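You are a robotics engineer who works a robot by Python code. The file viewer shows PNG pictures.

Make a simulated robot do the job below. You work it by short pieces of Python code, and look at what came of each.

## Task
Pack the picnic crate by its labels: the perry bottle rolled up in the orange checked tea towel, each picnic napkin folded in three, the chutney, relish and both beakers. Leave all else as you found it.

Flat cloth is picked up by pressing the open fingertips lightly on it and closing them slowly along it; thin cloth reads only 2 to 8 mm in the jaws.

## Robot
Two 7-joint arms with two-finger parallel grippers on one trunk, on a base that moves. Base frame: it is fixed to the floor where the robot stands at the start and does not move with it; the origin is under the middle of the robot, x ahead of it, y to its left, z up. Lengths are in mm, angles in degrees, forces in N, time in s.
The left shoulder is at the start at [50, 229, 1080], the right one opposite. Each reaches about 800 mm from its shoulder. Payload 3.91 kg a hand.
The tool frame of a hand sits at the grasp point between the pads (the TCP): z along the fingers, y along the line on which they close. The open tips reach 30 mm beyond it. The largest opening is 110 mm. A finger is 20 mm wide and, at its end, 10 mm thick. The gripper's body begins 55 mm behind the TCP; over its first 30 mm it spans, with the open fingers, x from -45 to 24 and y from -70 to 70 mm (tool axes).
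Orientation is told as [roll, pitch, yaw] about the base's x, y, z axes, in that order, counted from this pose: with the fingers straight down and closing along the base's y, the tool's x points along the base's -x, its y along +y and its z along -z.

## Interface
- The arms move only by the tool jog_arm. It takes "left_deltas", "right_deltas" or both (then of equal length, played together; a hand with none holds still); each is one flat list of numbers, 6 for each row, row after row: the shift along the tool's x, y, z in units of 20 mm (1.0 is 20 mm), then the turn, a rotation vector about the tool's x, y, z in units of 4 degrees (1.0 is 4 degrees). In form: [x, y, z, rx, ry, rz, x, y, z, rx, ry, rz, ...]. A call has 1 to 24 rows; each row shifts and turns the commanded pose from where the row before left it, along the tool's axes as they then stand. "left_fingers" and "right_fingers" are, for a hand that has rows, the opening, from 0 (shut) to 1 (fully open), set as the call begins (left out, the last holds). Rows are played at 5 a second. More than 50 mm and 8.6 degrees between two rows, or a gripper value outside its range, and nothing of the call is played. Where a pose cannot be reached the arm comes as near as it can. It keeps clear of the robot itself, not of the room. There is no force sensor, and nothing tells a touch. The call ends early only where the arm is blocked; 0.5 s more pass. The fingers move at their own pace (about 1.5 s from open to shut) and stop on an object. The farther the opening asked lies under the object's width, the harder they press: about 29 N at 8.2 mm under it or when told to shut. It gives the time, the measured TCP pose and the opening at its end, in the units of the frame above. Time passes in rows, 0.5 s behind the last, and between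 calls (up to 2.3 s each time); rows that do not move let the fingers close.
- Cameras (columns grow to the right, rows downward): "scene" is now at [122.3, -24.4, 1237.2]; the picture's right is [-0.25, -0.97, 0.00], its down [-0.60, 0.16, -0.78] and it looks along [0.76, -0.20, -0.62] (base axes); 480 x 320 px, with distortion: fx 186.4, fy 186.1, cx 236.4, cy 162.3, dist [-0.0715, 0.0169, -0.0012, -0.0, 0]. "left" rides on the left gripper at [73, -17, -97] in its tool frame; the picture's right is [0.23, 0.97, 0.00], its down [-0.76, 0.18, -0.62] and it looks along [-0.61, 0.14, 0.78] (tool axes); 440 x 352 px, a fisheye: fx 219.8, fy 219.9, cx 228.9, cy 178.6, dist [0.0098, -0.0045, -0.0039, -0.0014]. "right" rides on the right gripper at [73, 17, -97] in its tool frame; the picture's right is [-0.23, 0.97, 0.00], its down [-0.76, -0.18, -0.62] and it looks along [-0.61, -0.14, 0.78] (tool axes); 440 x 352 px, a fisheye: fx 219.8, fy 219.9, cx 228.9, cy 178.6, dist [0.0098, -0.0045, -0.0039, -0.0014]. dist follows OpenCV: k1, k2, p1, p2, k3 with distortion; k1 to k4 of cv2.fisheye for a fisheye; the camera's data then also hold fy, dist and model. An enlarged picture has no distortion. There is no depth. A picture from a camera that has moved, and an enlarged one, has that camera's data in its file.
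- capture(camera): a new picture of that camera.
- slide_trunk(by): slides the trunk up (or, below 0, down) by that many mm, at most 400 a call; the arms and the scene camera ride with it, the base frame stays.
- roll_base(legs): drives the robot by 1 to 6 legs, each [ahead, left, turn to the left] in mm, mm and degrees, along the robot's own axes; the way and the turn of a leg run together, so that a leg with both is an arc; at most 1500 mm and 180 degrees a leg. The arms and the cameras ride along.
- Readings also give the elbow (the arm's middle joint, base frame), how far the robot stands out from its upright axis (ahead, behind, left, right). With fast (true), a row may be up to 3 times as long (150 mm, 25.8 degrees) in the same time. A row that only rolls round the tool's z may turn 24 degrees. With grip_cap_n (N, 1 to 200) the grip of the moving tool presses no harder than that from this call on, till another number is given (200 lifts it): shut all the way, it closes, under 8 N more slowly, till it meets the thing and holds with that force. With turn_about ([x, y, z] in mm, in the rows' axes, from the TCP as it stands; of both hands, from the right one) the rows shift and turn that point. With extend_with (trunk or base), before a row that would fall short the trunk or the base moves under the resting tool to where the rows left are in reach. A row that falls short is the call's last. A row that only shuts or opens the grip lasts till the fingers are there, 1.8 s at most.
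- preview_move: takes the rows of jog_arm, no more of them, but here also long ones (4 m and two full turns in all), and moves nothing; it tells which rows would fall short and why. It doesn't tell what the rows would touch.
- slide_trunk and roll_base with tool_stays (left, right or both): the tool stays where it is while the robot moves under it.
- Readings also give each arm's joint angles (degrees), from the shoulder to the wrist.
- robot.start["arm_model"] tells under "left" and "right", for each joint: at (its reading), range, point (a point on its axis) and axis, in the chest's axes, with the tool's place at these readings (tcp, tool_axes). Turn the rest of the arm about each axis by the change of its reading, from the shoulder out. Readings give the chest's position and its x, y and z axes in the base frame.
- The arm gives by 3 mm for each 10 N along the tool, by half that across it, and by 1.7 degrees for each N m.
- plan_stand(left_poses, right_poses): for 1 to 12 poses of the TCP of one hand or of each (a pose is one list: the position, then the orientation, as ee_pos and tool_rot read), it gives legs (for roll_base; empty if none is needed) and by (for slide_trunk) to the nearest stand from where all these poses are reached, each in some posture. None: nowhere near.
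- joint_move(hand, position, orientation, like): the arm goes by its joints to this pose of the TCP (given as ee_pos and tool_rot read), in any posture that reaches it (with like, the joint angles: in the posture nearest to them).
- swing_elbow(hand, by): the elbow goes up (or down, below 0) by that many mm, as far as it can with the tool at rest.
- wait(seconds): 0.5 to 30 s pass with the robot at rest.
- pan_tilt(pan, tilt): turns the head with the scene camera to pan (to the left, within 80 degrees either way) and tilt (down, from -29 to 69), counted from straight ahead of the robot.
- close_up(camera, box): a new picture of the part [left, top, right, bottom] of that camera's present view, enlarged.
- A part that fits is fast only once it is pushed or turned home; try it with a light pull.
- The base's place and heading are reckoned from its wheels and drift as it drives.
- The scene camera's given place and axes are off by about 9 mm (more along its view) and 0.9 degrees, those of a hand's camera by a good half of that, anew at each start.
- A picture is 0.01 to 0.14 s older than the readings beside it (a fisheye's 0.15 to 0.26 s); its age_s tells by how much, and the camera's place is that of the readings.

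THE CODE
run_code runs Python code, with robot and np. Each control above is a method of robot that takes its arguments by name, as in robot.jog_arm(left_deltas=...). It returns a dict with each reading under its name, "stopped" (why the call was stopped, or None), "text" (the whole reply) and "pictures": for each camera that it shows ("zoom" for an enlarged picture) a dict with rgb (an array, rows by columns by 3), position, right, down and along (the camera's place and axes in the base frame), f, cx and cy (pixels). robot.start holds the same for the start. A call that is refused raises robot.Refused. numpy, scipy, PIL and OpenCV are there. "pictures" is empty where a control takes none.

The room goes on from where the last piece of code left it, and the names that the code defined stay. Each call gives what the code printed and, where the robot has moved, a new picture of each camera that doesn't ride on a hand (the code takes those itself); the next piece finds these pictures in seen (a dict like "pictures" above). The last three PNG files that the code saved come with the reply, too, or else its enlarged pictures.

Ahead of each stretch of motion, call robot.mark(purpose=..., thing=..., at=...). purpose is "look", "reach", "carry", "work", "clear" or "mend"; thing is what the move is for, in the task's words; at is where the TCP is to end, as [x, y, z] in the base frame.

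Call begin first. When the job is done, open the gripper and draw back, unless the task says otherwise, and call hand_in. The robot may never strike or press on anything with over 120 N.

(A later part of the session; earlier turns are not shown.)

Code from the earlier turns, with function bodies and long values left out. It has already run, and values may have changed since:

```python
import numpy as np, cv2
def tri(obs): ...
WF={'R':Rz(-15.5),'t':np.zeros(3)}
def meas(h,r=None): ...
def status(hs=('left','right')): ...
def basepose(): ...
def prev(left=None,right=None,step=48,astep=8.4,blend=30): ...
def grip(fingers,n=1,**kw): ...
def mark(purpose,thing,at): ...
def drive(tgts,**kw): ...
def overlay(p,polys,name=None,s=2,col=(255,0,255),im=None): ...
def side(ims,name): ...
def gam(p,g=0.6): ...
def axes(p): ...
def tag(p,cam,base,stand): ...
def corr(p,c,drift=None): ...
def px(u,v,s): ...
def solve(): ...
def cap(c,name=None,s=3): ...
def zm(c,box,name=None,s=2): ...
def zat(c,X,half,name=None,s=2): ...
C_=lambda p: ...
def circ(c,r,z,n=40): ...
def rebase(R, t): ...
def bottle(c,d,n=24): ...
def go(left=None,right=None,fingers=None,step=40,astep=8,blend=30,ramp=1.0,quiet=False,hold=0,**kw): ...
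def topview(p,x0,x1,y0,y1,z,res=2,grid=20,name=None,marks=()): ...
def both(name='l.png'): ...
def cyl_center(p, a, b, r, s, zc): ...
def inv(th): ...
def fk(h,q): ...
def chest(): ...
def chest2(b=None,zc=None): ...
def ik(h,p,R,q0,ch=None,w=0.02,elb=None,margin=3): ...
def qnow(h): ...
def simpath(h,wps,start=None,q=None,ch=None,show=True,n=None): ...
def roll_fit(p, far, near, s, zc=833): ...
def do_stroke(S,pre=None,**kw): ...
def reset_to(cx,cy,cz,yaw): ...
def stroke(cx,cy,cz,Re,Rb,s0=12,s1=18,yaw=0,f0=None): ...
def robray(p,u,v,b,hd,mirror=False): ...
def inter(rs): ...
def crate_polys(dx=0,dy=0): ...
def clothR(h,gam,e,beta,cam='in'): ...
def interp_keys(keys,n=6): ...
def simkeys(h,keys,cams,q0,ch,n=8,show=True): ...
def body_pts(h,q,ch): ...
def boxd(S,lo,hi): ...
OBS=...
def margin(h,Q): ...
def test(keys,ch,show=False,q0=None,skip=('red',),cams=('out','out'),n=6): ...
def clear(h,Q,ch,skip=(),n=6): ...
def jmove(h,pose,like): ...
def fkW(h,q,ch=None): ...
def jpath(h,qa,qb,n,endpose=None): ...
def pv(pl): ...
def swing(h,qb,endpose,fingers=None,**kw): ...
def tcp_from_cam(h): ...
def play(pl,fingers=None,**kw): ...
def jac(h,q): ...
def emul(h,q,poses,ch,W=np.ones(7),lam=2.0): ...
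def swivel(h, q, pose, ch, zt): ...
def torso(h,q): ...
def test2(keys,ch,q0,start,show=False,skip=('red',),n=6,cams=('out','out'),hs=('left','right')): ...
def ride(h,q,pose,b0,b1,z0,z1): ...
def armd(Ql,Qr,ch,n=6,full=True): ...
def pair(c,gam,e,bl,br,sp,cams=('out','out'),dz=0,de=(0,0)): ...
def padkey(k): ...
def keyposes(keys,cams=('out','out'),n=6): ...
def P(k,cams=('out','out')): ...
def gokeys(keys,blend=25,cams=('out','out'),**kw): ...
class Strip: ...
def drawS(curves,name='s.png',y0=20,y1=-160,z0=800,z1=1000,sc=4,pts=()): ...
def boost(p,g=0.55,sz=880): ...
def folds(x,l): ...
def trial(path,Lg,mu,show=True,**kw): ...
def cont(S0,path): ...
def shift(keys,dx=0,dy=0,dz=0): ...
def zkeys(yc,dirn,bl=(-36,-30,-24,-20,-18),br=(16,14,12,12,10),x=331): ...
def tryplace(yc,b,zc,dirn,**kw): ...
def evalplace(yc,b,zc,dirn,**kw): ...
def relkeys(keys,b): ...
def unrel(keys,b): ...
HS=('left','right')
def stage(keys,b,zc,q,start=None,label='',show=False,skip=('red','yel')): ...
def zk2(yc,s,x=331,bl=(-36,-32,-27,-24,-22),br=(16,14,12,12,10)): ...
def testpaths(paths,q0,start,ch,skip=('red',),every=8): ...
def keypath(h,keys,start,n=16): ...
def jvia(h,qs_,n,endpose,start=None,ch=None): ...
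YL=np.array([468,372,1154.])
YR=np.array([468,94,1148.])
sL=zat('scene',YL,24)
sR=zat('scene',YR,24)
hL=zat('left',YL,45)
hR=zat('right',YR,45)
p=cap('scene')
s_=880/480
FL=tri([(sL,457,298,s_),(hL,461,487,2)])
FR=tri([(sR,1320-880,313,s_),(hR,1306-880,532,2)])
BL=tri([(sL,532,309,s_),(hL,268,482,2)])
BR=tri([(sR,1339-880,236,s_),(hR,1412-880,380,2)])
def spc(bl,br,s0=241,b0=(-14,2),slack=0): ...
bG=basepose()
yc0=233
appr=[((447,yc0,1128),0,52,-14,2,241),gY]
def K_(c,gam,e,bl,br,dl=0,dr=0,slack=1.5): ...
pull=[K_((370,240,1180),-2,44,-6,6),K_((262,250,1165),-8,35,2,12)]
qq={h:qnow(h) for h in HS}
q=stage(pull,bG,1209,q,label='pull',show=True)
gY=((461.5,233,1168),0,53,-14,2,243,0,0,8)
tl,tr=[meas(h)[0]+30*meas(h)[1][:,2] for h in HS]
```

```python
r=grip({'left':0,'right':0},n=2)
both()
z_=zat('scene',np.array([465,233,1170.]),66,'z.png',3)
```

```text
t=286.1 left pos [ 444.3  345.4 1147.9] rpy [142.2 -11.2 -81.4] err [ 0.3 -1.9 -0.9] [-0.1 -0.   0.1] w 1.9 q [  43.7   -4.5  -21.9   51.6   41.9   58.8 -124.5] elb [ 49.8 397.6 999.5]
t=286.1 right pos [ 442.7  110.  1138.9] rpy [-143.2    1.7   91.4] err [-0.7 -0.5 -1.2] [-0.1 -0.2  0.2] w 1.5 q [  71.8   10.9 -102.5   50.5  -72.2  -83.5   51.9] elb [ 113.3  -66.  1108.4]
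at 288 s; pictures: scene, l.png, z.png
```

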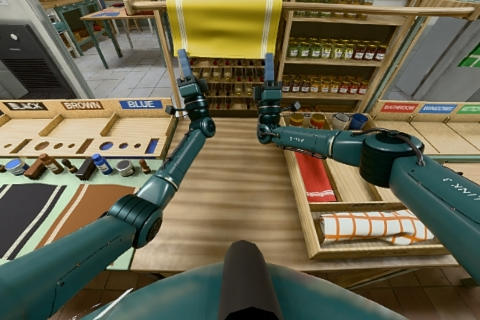

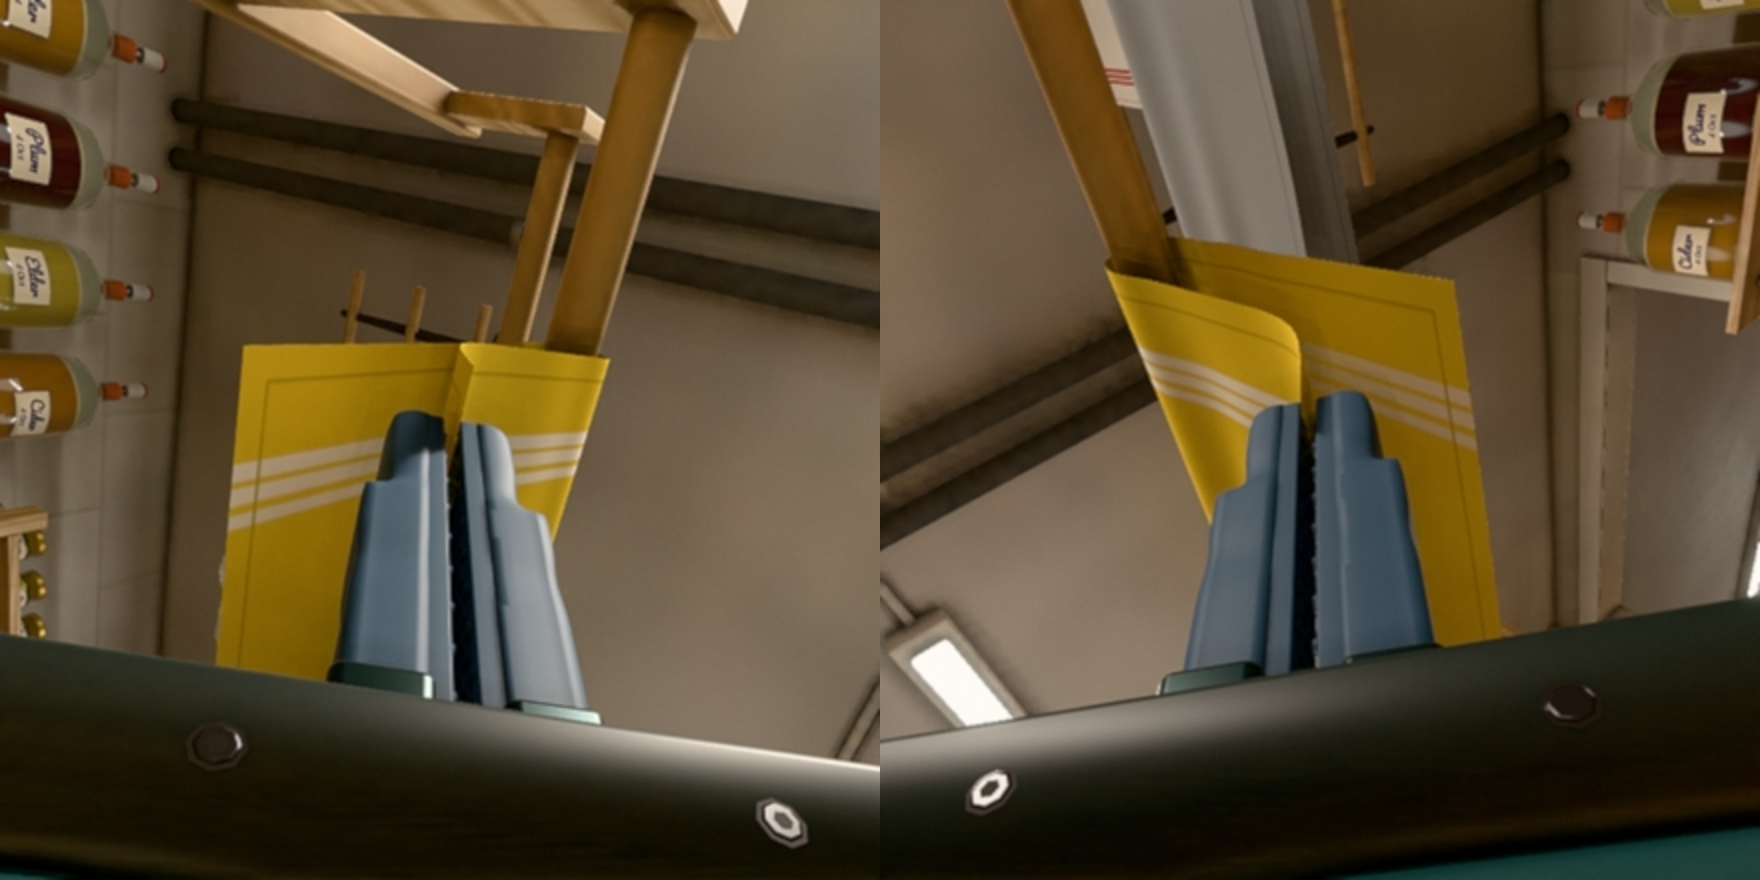

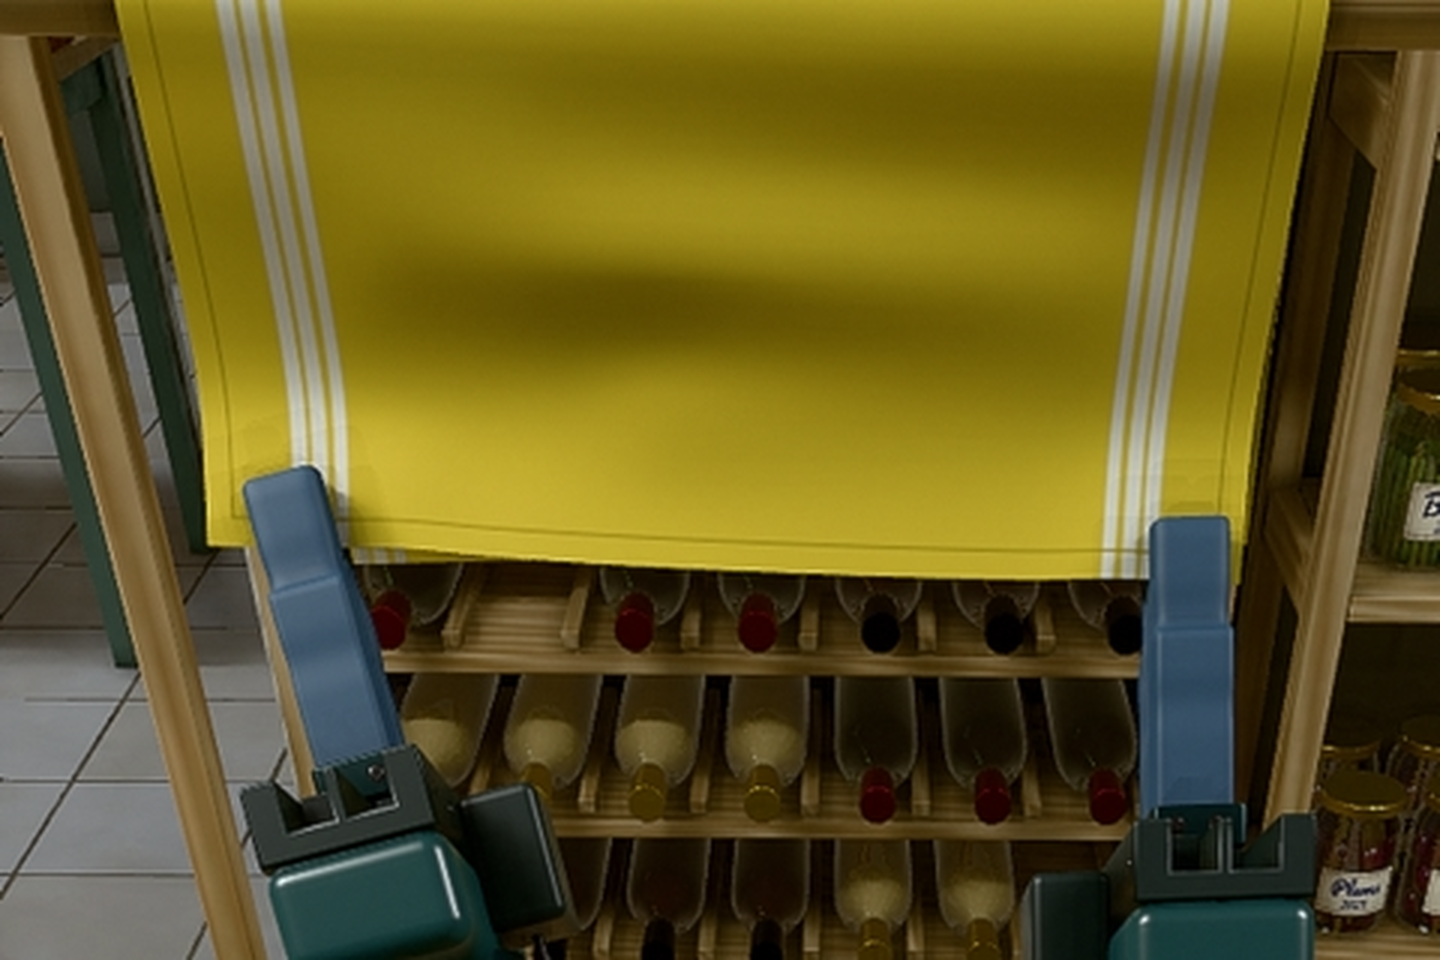

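```python
S0=241.5
def spc(bl,br,slack=0,b0=(-14,2)):
    d=17*(np.sin(np.radians([bl,br])).sum()-np.sin(np.radians(b0)).sum()); return round(S0-max(0,d)-slack,1)
pull=[K_((370,240,1180),-2,44,-6,6,slack=0.5),K_((262,250,1165),-8,33,4,12,slack=0.5)]
flipR=[K_((555,40,1155),-14,0,18,24),K_((555,35,1148),-18,-33,15,26),K_((530,35,1143),-32,-62,-4,26,0,-4),K_((525,60,1143),-56,-80,-24,26,0,-10),K_((525,70,1145),-80,-88,-34,24,2,-14)]
flip=relkeys(flipR,bG)
q=stage(pull+flip,bG,1209,{h:qnow(h) for h in HS},start={h:meas(h) for h in HS},label='pull+flip',show=True)
Ps=[P(k) for k in pull+flip]
r_=prev(left=[(*p['left'],25) for p in Ps],right=[(*p['right'],25) for p in Ps])
```

```text
-- pull+flip
left err 0 jump 15 torso 1 margin [ 66.  18.  97.  19. 107.   2.  30.] {}
     0 [  21.    1.  -18.   94.   48.   29. -139.] [-51. 433. 926.]
     1 [   0.    6.   -9.  124.   57.    0. -142.] [-159.  464.  901.]
     2 [  24.    0.    7.  117.   45.  -62. -118.] [-35. 437. 934.]
     3 [ 45.   5.   0. 108.  35. -98. -95.] [  54.  459. 1006.]
     4 [  68.   15.  -27.   88.   43. -113.  -84.] [ 108.  500. 1113.]
     5 [  80.   12.  -45.   74.   39. -112. -107.] [ 125.  481. 1168.]
     6 [  80.   12.  -50.   76.   39. -102. -126.] [ 125.  481. 1170.]
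right err 0 jump 9 torso 69 margin [85. 32. 42. 13. 91.  6. 89.] {}
     0 [  74.   28. -102.   93.  -65.  -85.   26.] [  90. -154. 1128.]
     1 [  71.   33. -105.  124.  -60.  -95.    2.] [  72. -179. 1114.]
     2 [ 78.  39. -90. 130. -12. -81.  -1.] [  67. -205. 1156.]
     3 [ 84.  38. -74. 127.  35. -85.  -2.] [  74. -201. 1186.]
     4 [  85.   31.  -61.  119.   66. -100.   15.] [  94. -169. 1193.]
     5 [  83.   19.  -56.  114.   73. -106.   51.] [ 116. -113. 1183.]
     6 [  83.    9.  -57.  111.   69. -109.   83.] [ 127.  -57. 1181.]
  arms (54, 6.0, (3, 23))
every row is in reach
at 290 s; pictures: scene
```

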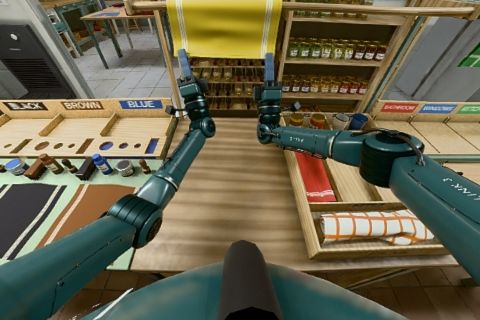

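```python
pull=[K_((370,242,1180),-3,44,-3,6,slack=0.5),K_((264,250,1165),-9,33,13,12,slack=0.5)]
flipR=[K_((555,40,1155),-15,0,21,24),K_((555,35,1148),-19,-33,17,26),K_((530,35,1143),-32,-60,-2,26,0,-4),K_((525,60,1143),-56,-78,-23,26,0,-12),K_((525,70,1145),-80,-88,-34,24,2,-14)]
flip=relkeys(flipR,bG)
q=stage(pull+flip,bG,1209,{h:qnow(h) for h in HS},start={h:meas(h) for h in HS},label='pull+flip',show=True)
print([k[5] for k in pull+flip])
```

```text
-- pull+flip
left err 0 jump 12 torso 37 margin [ 71.  28.  95.  22. 105.   4.  37.] {}
     0 [  21.    5.  -19.   95.   48.   28. -135.] [-49. 454. 928.]
     1 [   5.   25.  -14.  122.   57.    6. -128.] [-136.  561.  929.]
     2 [  25.   18.   -3.  115.   54.  -50. -109.] [-38. 529. 950.]
     3 [ 47.  21. -12. 106.  51. -86. -85.] [  48.  540. 1026.]
     4 [  68.   17.  -28.   89.   48. -110.  -83.] [ 104.  515. 1114.]
     5 [  80.   13.  -45.   75.   42. -110. -106.] [ 123.  489. 1169.]
     6 [  81.   13.  -52.   76.   41. -101. -125.] [ 125.  484. 1174.]
right err 0 jump 8 torso 64 margin [87. 30. 43. 13. 93.  3. 91.] {}
     0 [  74.   27. -102.   93.  -65.  -86.   25.] [  91. -151. 1127.]
     1 [  70.   32. -104.  123.  -60.  -96.    1.] [  74. -174. 1112.]
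     2 [ 77.  38. -89. 130. -12. -83.  -2.] [  69. -200. 1151.]
     3 [ 82.  36. -71. 127.  34. -88.  -3.] [  77. -195. 1178.]
     4 [  82.   29.  -59.  120.   62. -103.   14.] [  97. -162. 1183.]
     5 [  80.   17.  -53.  114.   71. -110.   50.] [ 117. -104. 1168.]
     6 [  80.    7.  -54.  111.   66. -112.   81.] [ 126.  -46. 1165.]
  arms (55, 6.0, (3, 23))
[np.float64(236.6), np.float64(230.1), np.float64(223.5), np.float64(224.1), np.float64(229.6), np.float64(235.7), np.float64(239.1)]
at 290 s; pictures: none, as the robot has not moved
```

```python
mark('carry','yellow napkin',(264,250,1165))
r=gokeys(pull,step=24,hold=2)
p=zm('scene',[130,0,370,160],'z.png',3)
```

```text
t=292.9 left pos [ 260.   373.8 1149. ] rpy [ 122.5    7.2 -109.9] err [ 1.2 -0.4 -0.1] [ 0.1 -0.2  0. ] w 1.9 q [   4.6   26.4  -14.8  121.7   59.1    7.1 -129.8] elb [-133.6  566.6  930.5]
t=292.9 right pos [ 219.2  133.9 1147.5] rpy [-122.3    6.7   91.3] err [-1.5 -0.1 -1.5] [-0.2  0.1  0.2] w 1.5 q [  71.2   31.6 -105.8  124.   -59.5  -97.4    0.9] elb [  77.8 -174.3 1115.2]
at 293 s; pictures: scene, z.png
```

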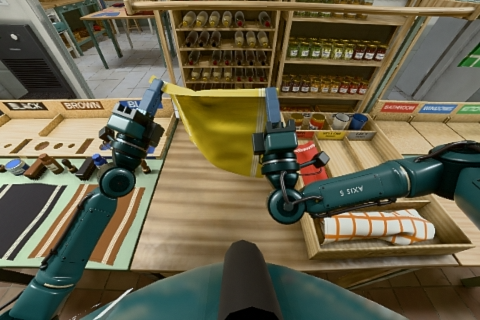

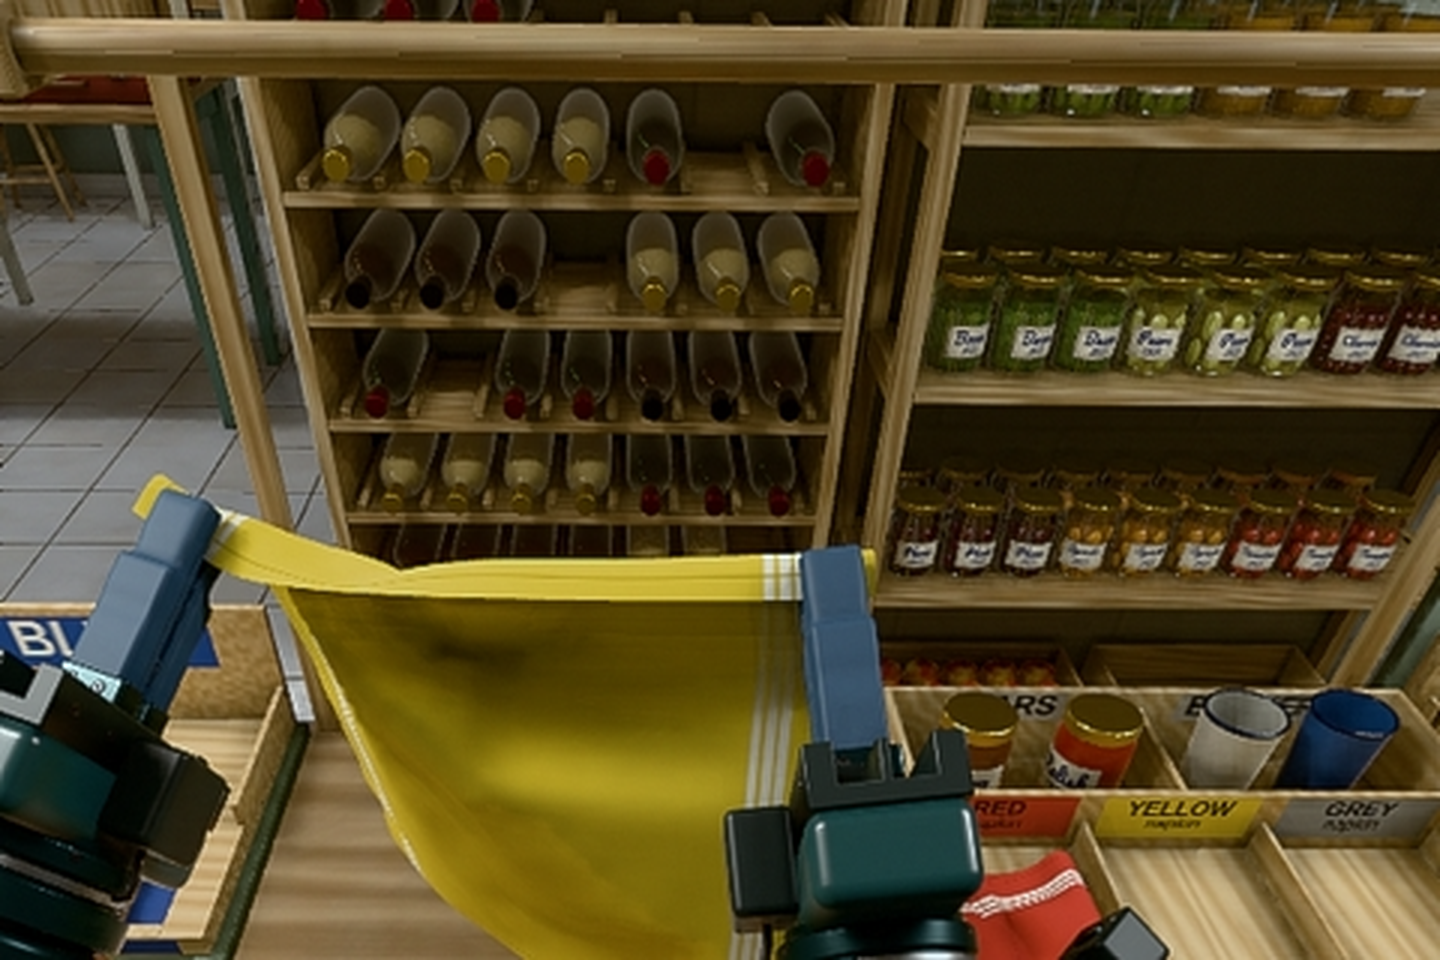

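```python
p=zm('scene',[120,50,330,190],'z.png',3)
both()
```

```text
at 295 s; pictures: z.png, l.png
```

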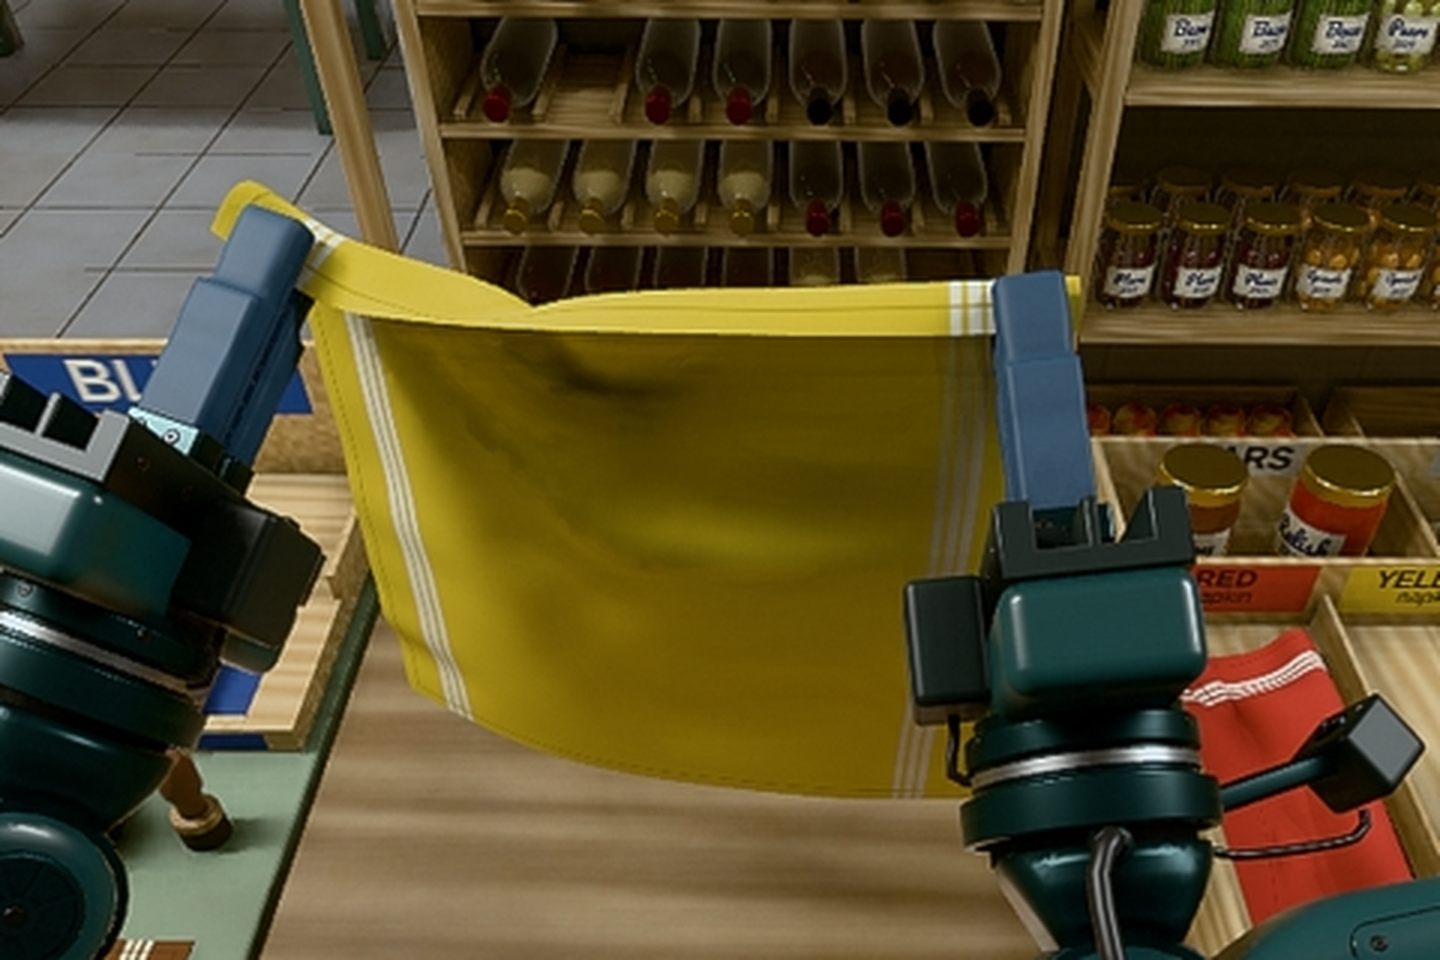

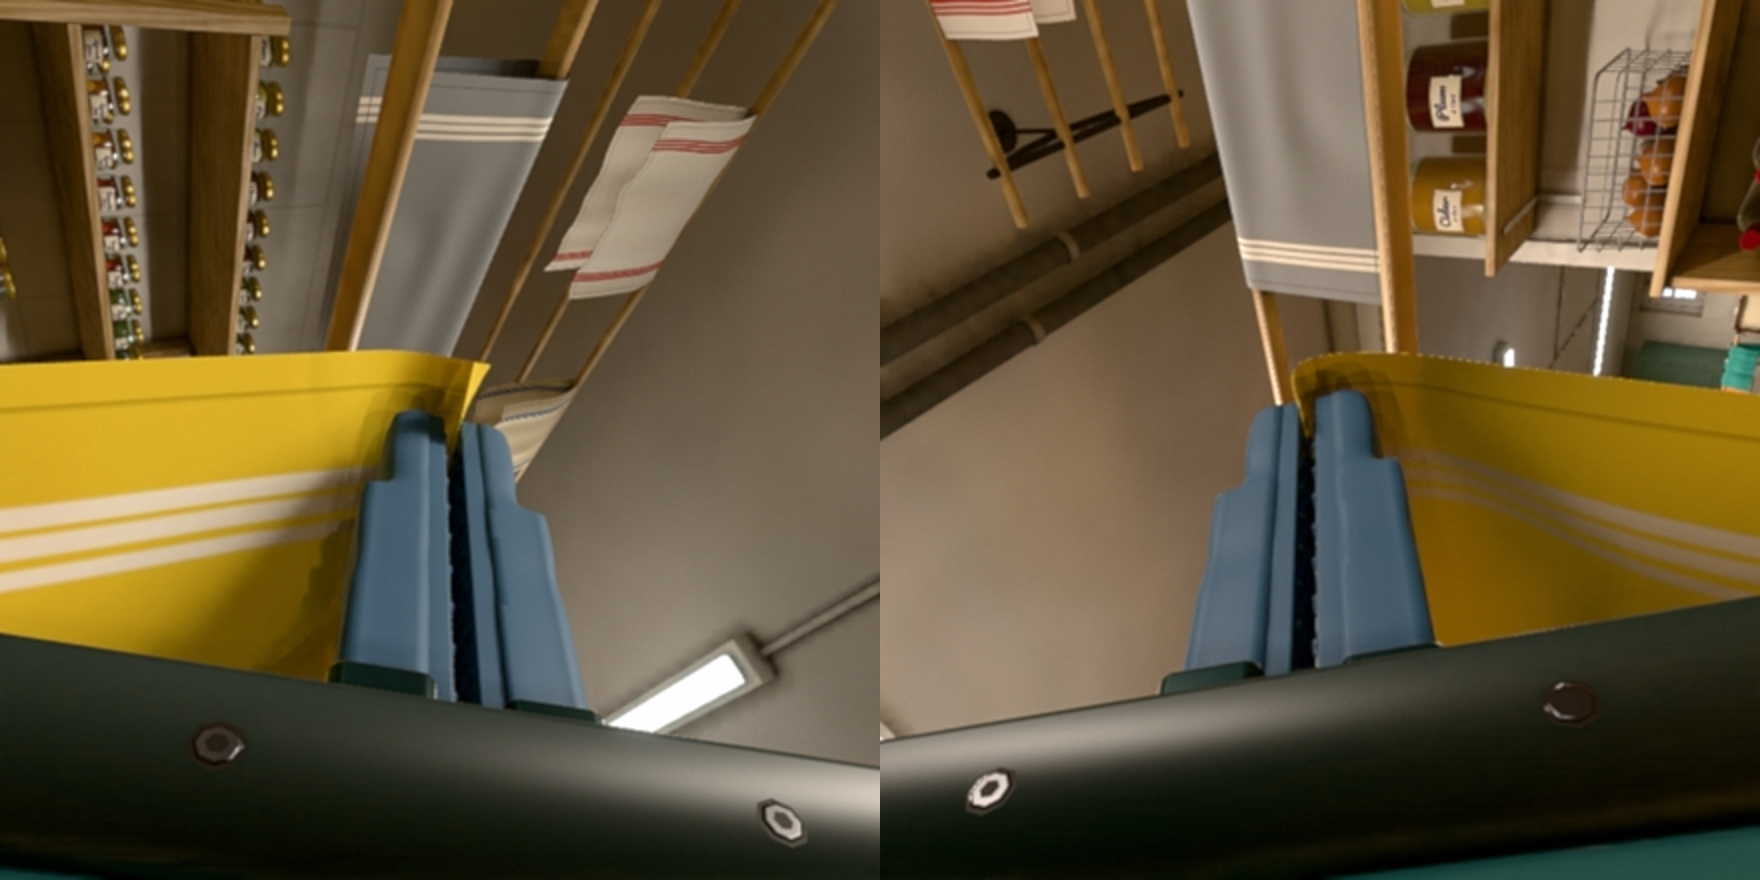

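```python
mark('carry','yellow napkin',flip[-1][0])
r=gokeys(flip,step=32,astep=7.5,hold=2)
b=zat('scene',np.array([300,270,990.]),80,'z.png',3)
both()
```

```text
t=300.5 left pos [ 394.8  290.1 1168.3] rpy [   4.7   33.9 -167.4] err [-1.1 -0.9 -1.5] [0.1 0.  0.2] w 1.9 q [  86.6   16.2  -61.3   76.8   49.7  -97.3 -120.2] elb [ 127.2  503.3 1195.5]
t=300.5 right pos [ 165.2  244.3 1172.6] rpy [ 13.1 -23.5   4.8] err [-0.9  0.5  0.8] [ 0.  -0.1  0.3] w 1.5 q [ 93.8  13.9 -67.3 111.4  78.4 -97.6  86.7] elb [ 128.6  -82.6 1234.3]
at 301 s; pictures: scene, z.png, l.png
```

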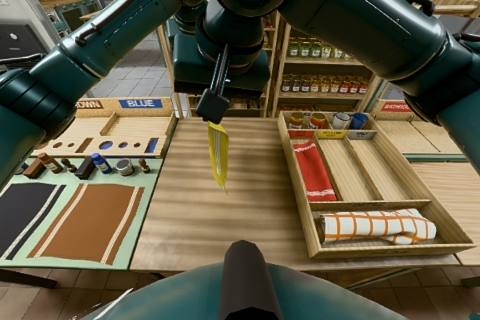

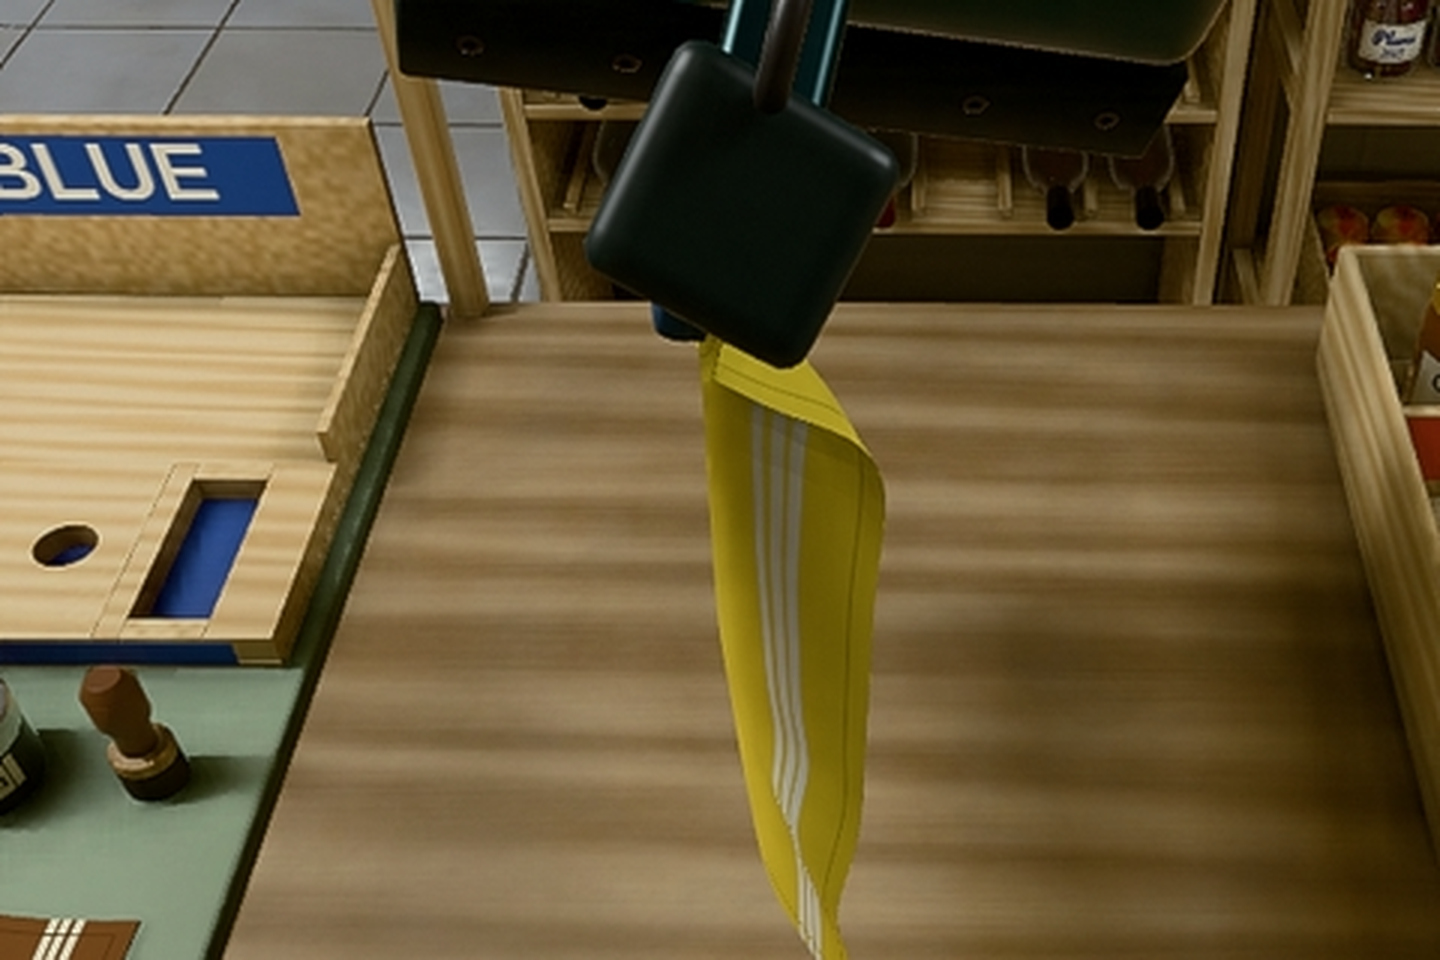

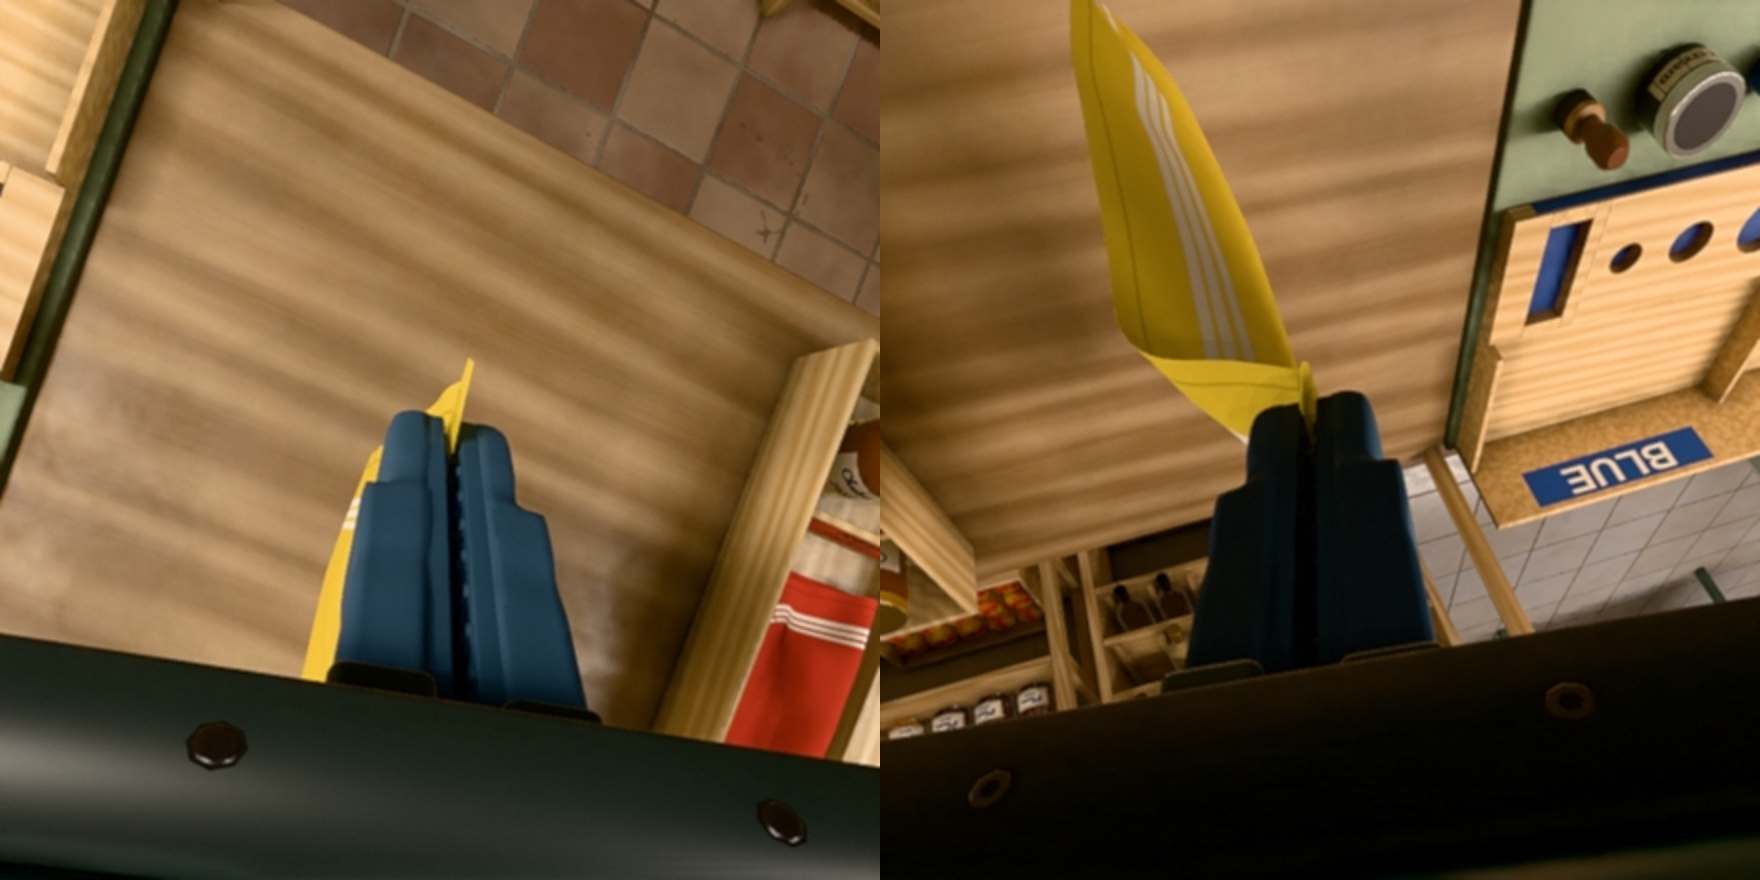

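```python
def Zk(yc,s,x=331,sp=241):
    return [((x-6,yc-s*56,1100),-90,-90,-36,9,sp,2,-12),((x,yc-s*50,1078),-90,-90,-34,8,sp,2,-10),((x,yc-s*10,1056),-90,-90,-31,8,sp,2,-8),((x,yc+s*50,990),-90,-90,-26,8,sp,0,-6),((x,yc+s*10,987),-90,-90,-26,8,sp,0,-6),((x,yc-s*52,902),-90,-90,-22,8,sp,0,-4),((x,yc+s*18,829),-90,-90+s*12,-19,8,sp,0,0)]
for b_ in ((-230,-228,-10),(-230,-215,-10),(-230,-200,-10),(-230,-235,-6),(-230,-250,-6)):
    stage(Zk(-204,1),b_,1209,{h:qnow(h) for h in HS},label=str(b_)+str(relkeys(flipR[-1:],b_)[0][0]))
for b_ in ((-230,-215,-10),(-230,-200,-12)):
    stage(Zk(-204,-1),b_,1209,{h:qnow(h) for h in HS},label='dirn -1 '+str(b_))
```

```text
-- (-230, -228, -10)(np.float64(299.1794427680944), np.float64(-250.22875056428387), np.float64(1145.0))
left err 0 jump 5 torso 59 margin [ 87.  29.  78.  45. 109.  25.  33.] {'rail': (15, 0.3, 13), 'floor': (16, 6.0, 10)}
right err 0 jump 6 torso 14 margin [82.  8. 48. 47. 79. 18. 96.] {'divB': (16, 6.0, 11), 'roll': (19, 6.0, 12), 'floor': (16, 6.0, 10)}
  arms (16, 6.0, (2, 5))
-- (-230, -215, -10)(np.float64(299.1794427680944), np.float64(-237.22875056428387), np.float64(1145.0))
left err 0 jump 5 torso 54 margin [ 86.  27.  78.  42. 109.  26.  33.] {'rail': (15, 0.3, 13), 'floor': (16, 6.0, 10)}
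right err 0 jump 6 torso 19 margin [82. 11. 49. 46. 78. 18. 96.] {'divB': (16, 6.0, 11), 'roll': (19, 6.0, 12), 'floor': (16, 6.0, 10)}
  arms (18, 6.0, (2, 5))
-- (-230, -200, -10)(np.float64(299.1794427680944), np.float64(-222.22875056428387), np.float64(1145.0))
left err 0 jump 6 torso 48 margin [ 85.  23.  78.  38. 110.  26.  34.] {'rail': (15, 0.3, 13), 'floor': (16, 6.0, 10)}
right err 0 jump 6 torso 25 margin [83. 14. 49. 44. 78. 18. 97.] {'divB': (16, 6.0, 11), 'roll': (19, 6.0, 12), 'floor': (16, 6.0, 10)}
  arms (20, 6.0, (2, 5))
-- (-230, -235, -6)(np.float64(299.44098749707916), np.float64(-220.26091053973894), np.float64(1145.0))
left err 0 jump 5 torso 46 margin [ 86.  22.  78.  37. 108.  28.  28.] {'rail': (15, 0.3, 13), 'floor': (16, 6.0, 10)}
right err 0 jump 6 torso 21 margin [82. 12. 49. 44. 79. 18. 93.] {'divB': (16, 6.0, 11), 'roll': (19, 6.0, 12), 'floor': (16, 6.0, 10)}
  arms (4, 6.0, (2, 5))
-- (-230, -250, -6)(np.float64(299.44098749707916), np.float64(-235.26091053973894), np.float64(1145.0))
left err 0 jump 5 torso 52 margin [ 86.  26.  78.  41. 107.  27.  27.] {'rail': (15, 0.3, 13), 'floor': (16, 6.0, 10)}
right err 0 jump 7 torso 15 margin [82.  9. 49. 45. 79. 18. 93.] {'divB': (16, 6.0, 11), 'roll': (19, 6.0, 12), 'floor': (16, 6.0, 10)}
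  arms (2, 6.0, (2, 5))
-- dirn -1 (-230, -215, -10)
left err 0 jump 23 torso 21 margin [ 90.  11.  74.   7. 115.  25.  29.] {'rail': (15, 0.3, 13), 'floor': (16, 6.0, 10)}
right err 0 jump 3 torso 35 margin [79. 17. 56. 47. 81. 20. 95.] {'divB': (16, 6.0, 11), 'roll': (19, 6.0, 12), 'floor': (16, 6.0, 10)}
  arms (7, 6.0, (2, 5))
-- dirn -1 (-230, -200, -12)
left err 0 jump 18 torso 27 margin [ 90.  14.  74.  12. 116.  24.  32.] {'rail': (15, 0.3, 13), 'floor': (16, 6.0, 10)}
right err 0 jump 3 torso 36 margin [80. 17. 57. 48. 81. 20. 97.] {'divB': (16, 6.0, 11), 'roll': (19, 6.0, 12), 'floor': (16, 6.0, 10)}
  arms (18, 6.0, (2, 5))
at 301 s; pictures: none, as the robot has not moved
```

```python
bP=(-230,-208,-11)
mark('carry','yellow napkin',(300,-240,1145))
r=drive([bP]); status()
p=cap('scene'); overlay(p,crate_polys(),'s.png',3)
a=zat('right',np.array([230,-220,850.]),75,None);c=zat('left',np.array([470,-220,850.]),75,None)
side([overlay(c,crate_polys()),overlay(a,crate_polys())],'l.png')
print(WF)
```

```text
base [-225.6 -201.4  -10.8] None [648.0, 295.0, 372.0, 346.0]
t=305.8 left pos [ 400.5 -232.4 1168.8] rpy [   4.6   33.8 -178.4] err [0. 0. 0.] [0. 0. 0.] w 1.9 q [  86.6   16.2  -61.3   76.8   49.7  -97.3 -120.1] elb [ 176.4   26.1 1199.1]
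t=305.8 right pos [ 166.9 -233.7 1172.6] rpy [ 13.2 -23.5  -6.4] err [0. 0. 0.] [0. 0. 0.] w 1.5 q [ 93.9  13.8 -67.4 111.4  78.3 -97.8  87.1] elb [  69.  -548.4 1231.7]
{'R': array([[-1. , -0.3,  0. ],
       [ 0.3, -1. ,  0. ],
       [ 0. ,  0. ,  1. ]]), 't': array([1208.3,   98.7,    0. ])}
at 306 s; pictures: scene, s.png, l.png
```

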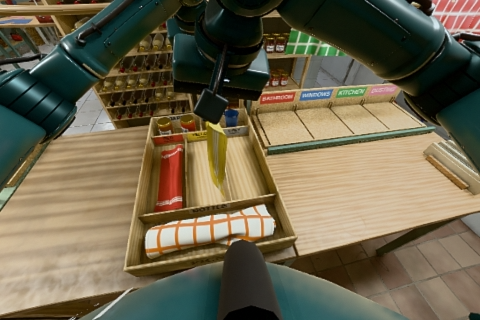

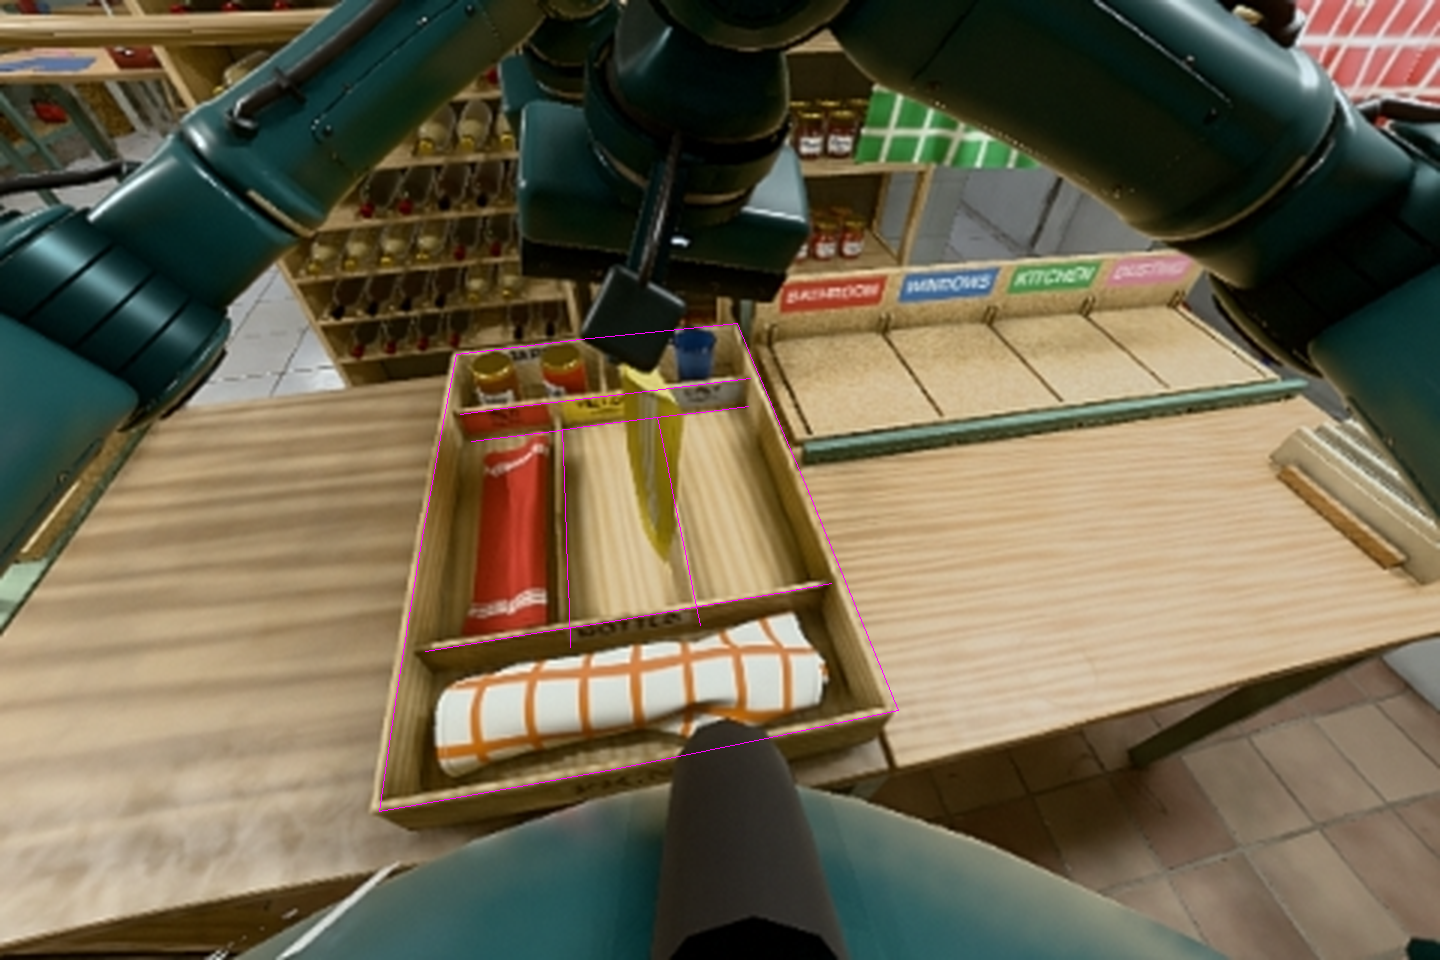

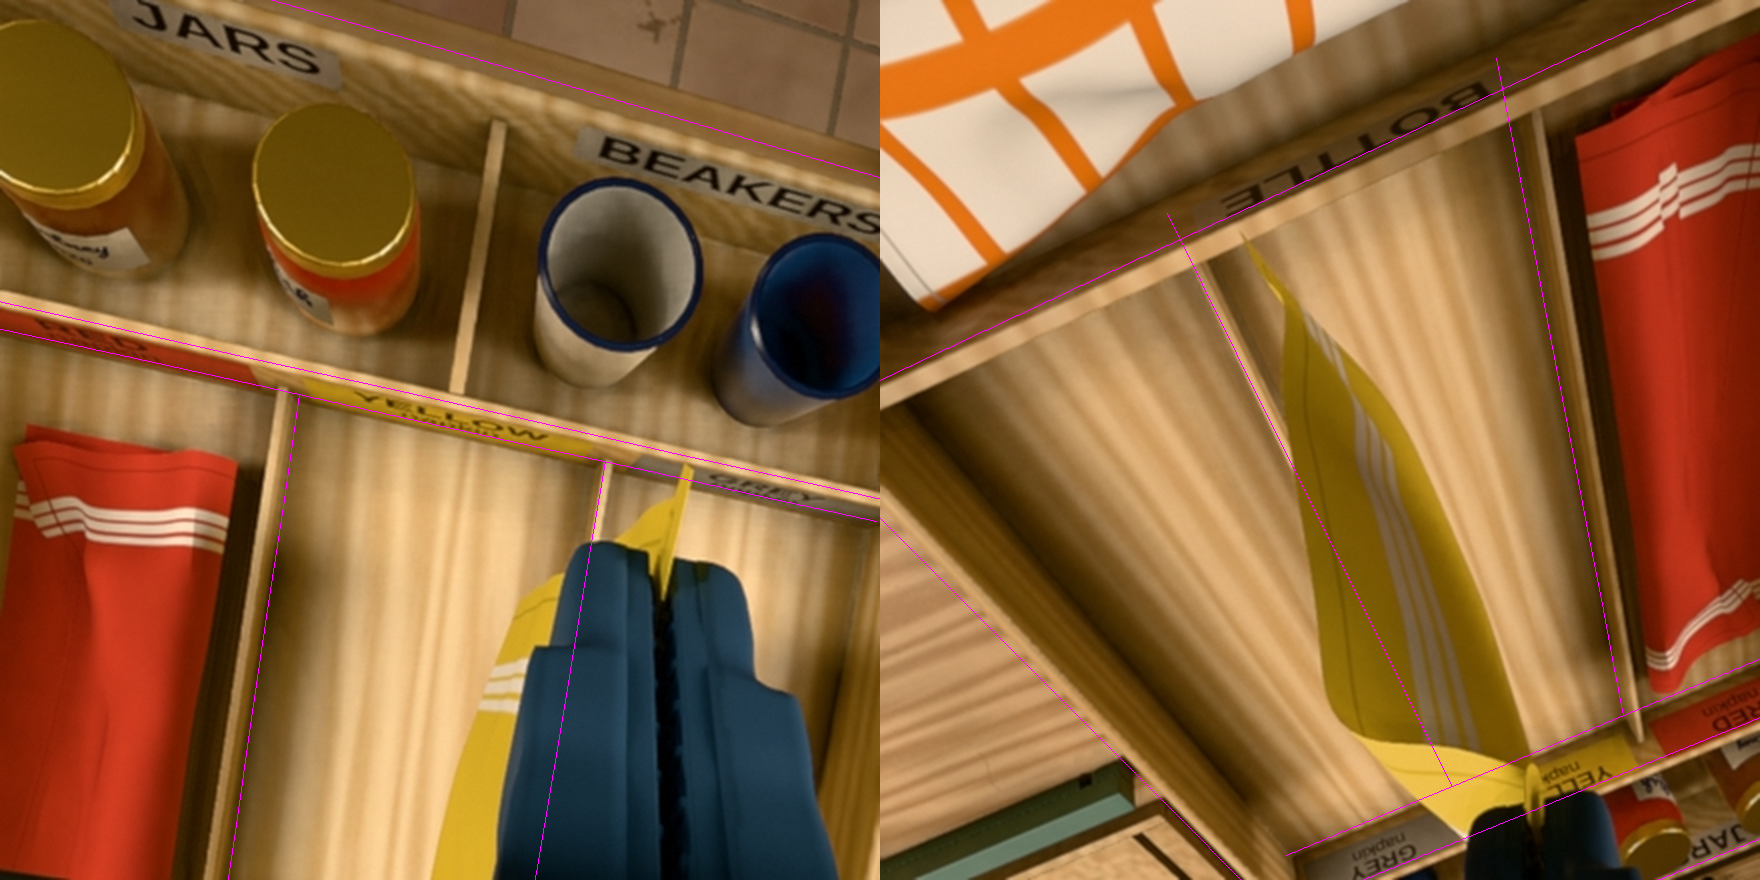

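```python
bP=basepose(); OBS['rail']=([470,-430,1261],[490,470,1279])
k1=[((322,-241,1128),-90,-90,-37,12,241,2,-12),((331,-247,1090),-90,-90,-35,5,242,0,-8)]
q=stage(k1,bP,1209,{h:qnow(h) for h in HS},start={h:meas(h) for h in HS},show=True)
for k in k1:
    p_,R_=P(k)['left']; print([ (p_+R_@np.array(v)).round() for v in ((73,-17,-97),(95,-17,-110),(75,-17,-140))])
```

```text
-- 
left err 0 jump 1 torso 73 margin [ 84.  34.  81.  65. 119.  22.  50.] {'rail': (15, 1.0, 13)}
     0 [  86.   14.  -64.   72.   45.  -93. -121.] [ 177.   12. 1195.]
     1 [  84.   11.  -66.   67.   44.  -90. -122.] [ 176.   -1. 1184.]
right err 0 jump 1 torso 74 margin [79. 35. 77. 44. 77. 15. 97.] {}
     0 [ 91.  14. -67. 100.  86. -98.  75.] [  70. -549. 1220.]
     1 [  89.   12.  -70.   93.   87. -100.   70.] [  75. -536. 1208.]
  arms (21, 1.0, (3, 24))
[array([ 424., -219., 1273.]), array([ 434., -218., 1296.]), array([ 400., -218., 1308.])]
[array([ 439., -230., 1236.]), array([ 450., -230., 1259.]), array([ 416., -230., 1272.])]
at 306 s; pictures: none, as the robot has not moved
```

```python
k1=[((322,-241,1128),-90,-90,-37,13,241,2,-12),((331,-247,1092),-90,-90,-35,7,242,0,-9)]
mark('carry','yellow napkin',(331,-247,1092))
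r=gokeys(k1,step=14,astep=4,blend=20,hold=3)
b=zat('scene',np.array([300,-230,880.]),70,'z.png',3)
a=zat('right',np.array([230,-230,850.]),65,'r.png',2)
c=zat('left',np.array([470,-230,850.]),65,'l.png',2)
tl,tr=[meas(h)[0]+30*meas(h)[1][:,2] for h in HS]; print(tl.round(1),tr.round(1),np.linalg.norm(tl-tr))
```

```text
t=308.2 left pos [ 433.4 -246.8 1116.2] rpy [   0.2   35.3 -179.6] err [-1.4  0.2 -0.4] [-0.2 -0.3  0.3] w 1.9 q [  84.2   11.5  -66.    66.7   44.3  -90.3 -122.2] elb [ 174.8   -1.5 1180.7]
t=308.2 right pos [ 205.8 -252.3 1121.2] rpy [ 9.  -7.  -1.4] err [-0.5 -0.6 -0.2] [-0.1 -0.1 -0.3] w 1.5 q [ 88.4  12.3 -69.6  94.3  86.1 -99.4  70.4] elb [  69.  -540.2 1202.8]
[ 450.8 -246.8 1091.7] [ 209.5 -247.7 1091.8] 241.21444849900777
at 309 s; pictures: scene, z.png, r.png, l.png
```

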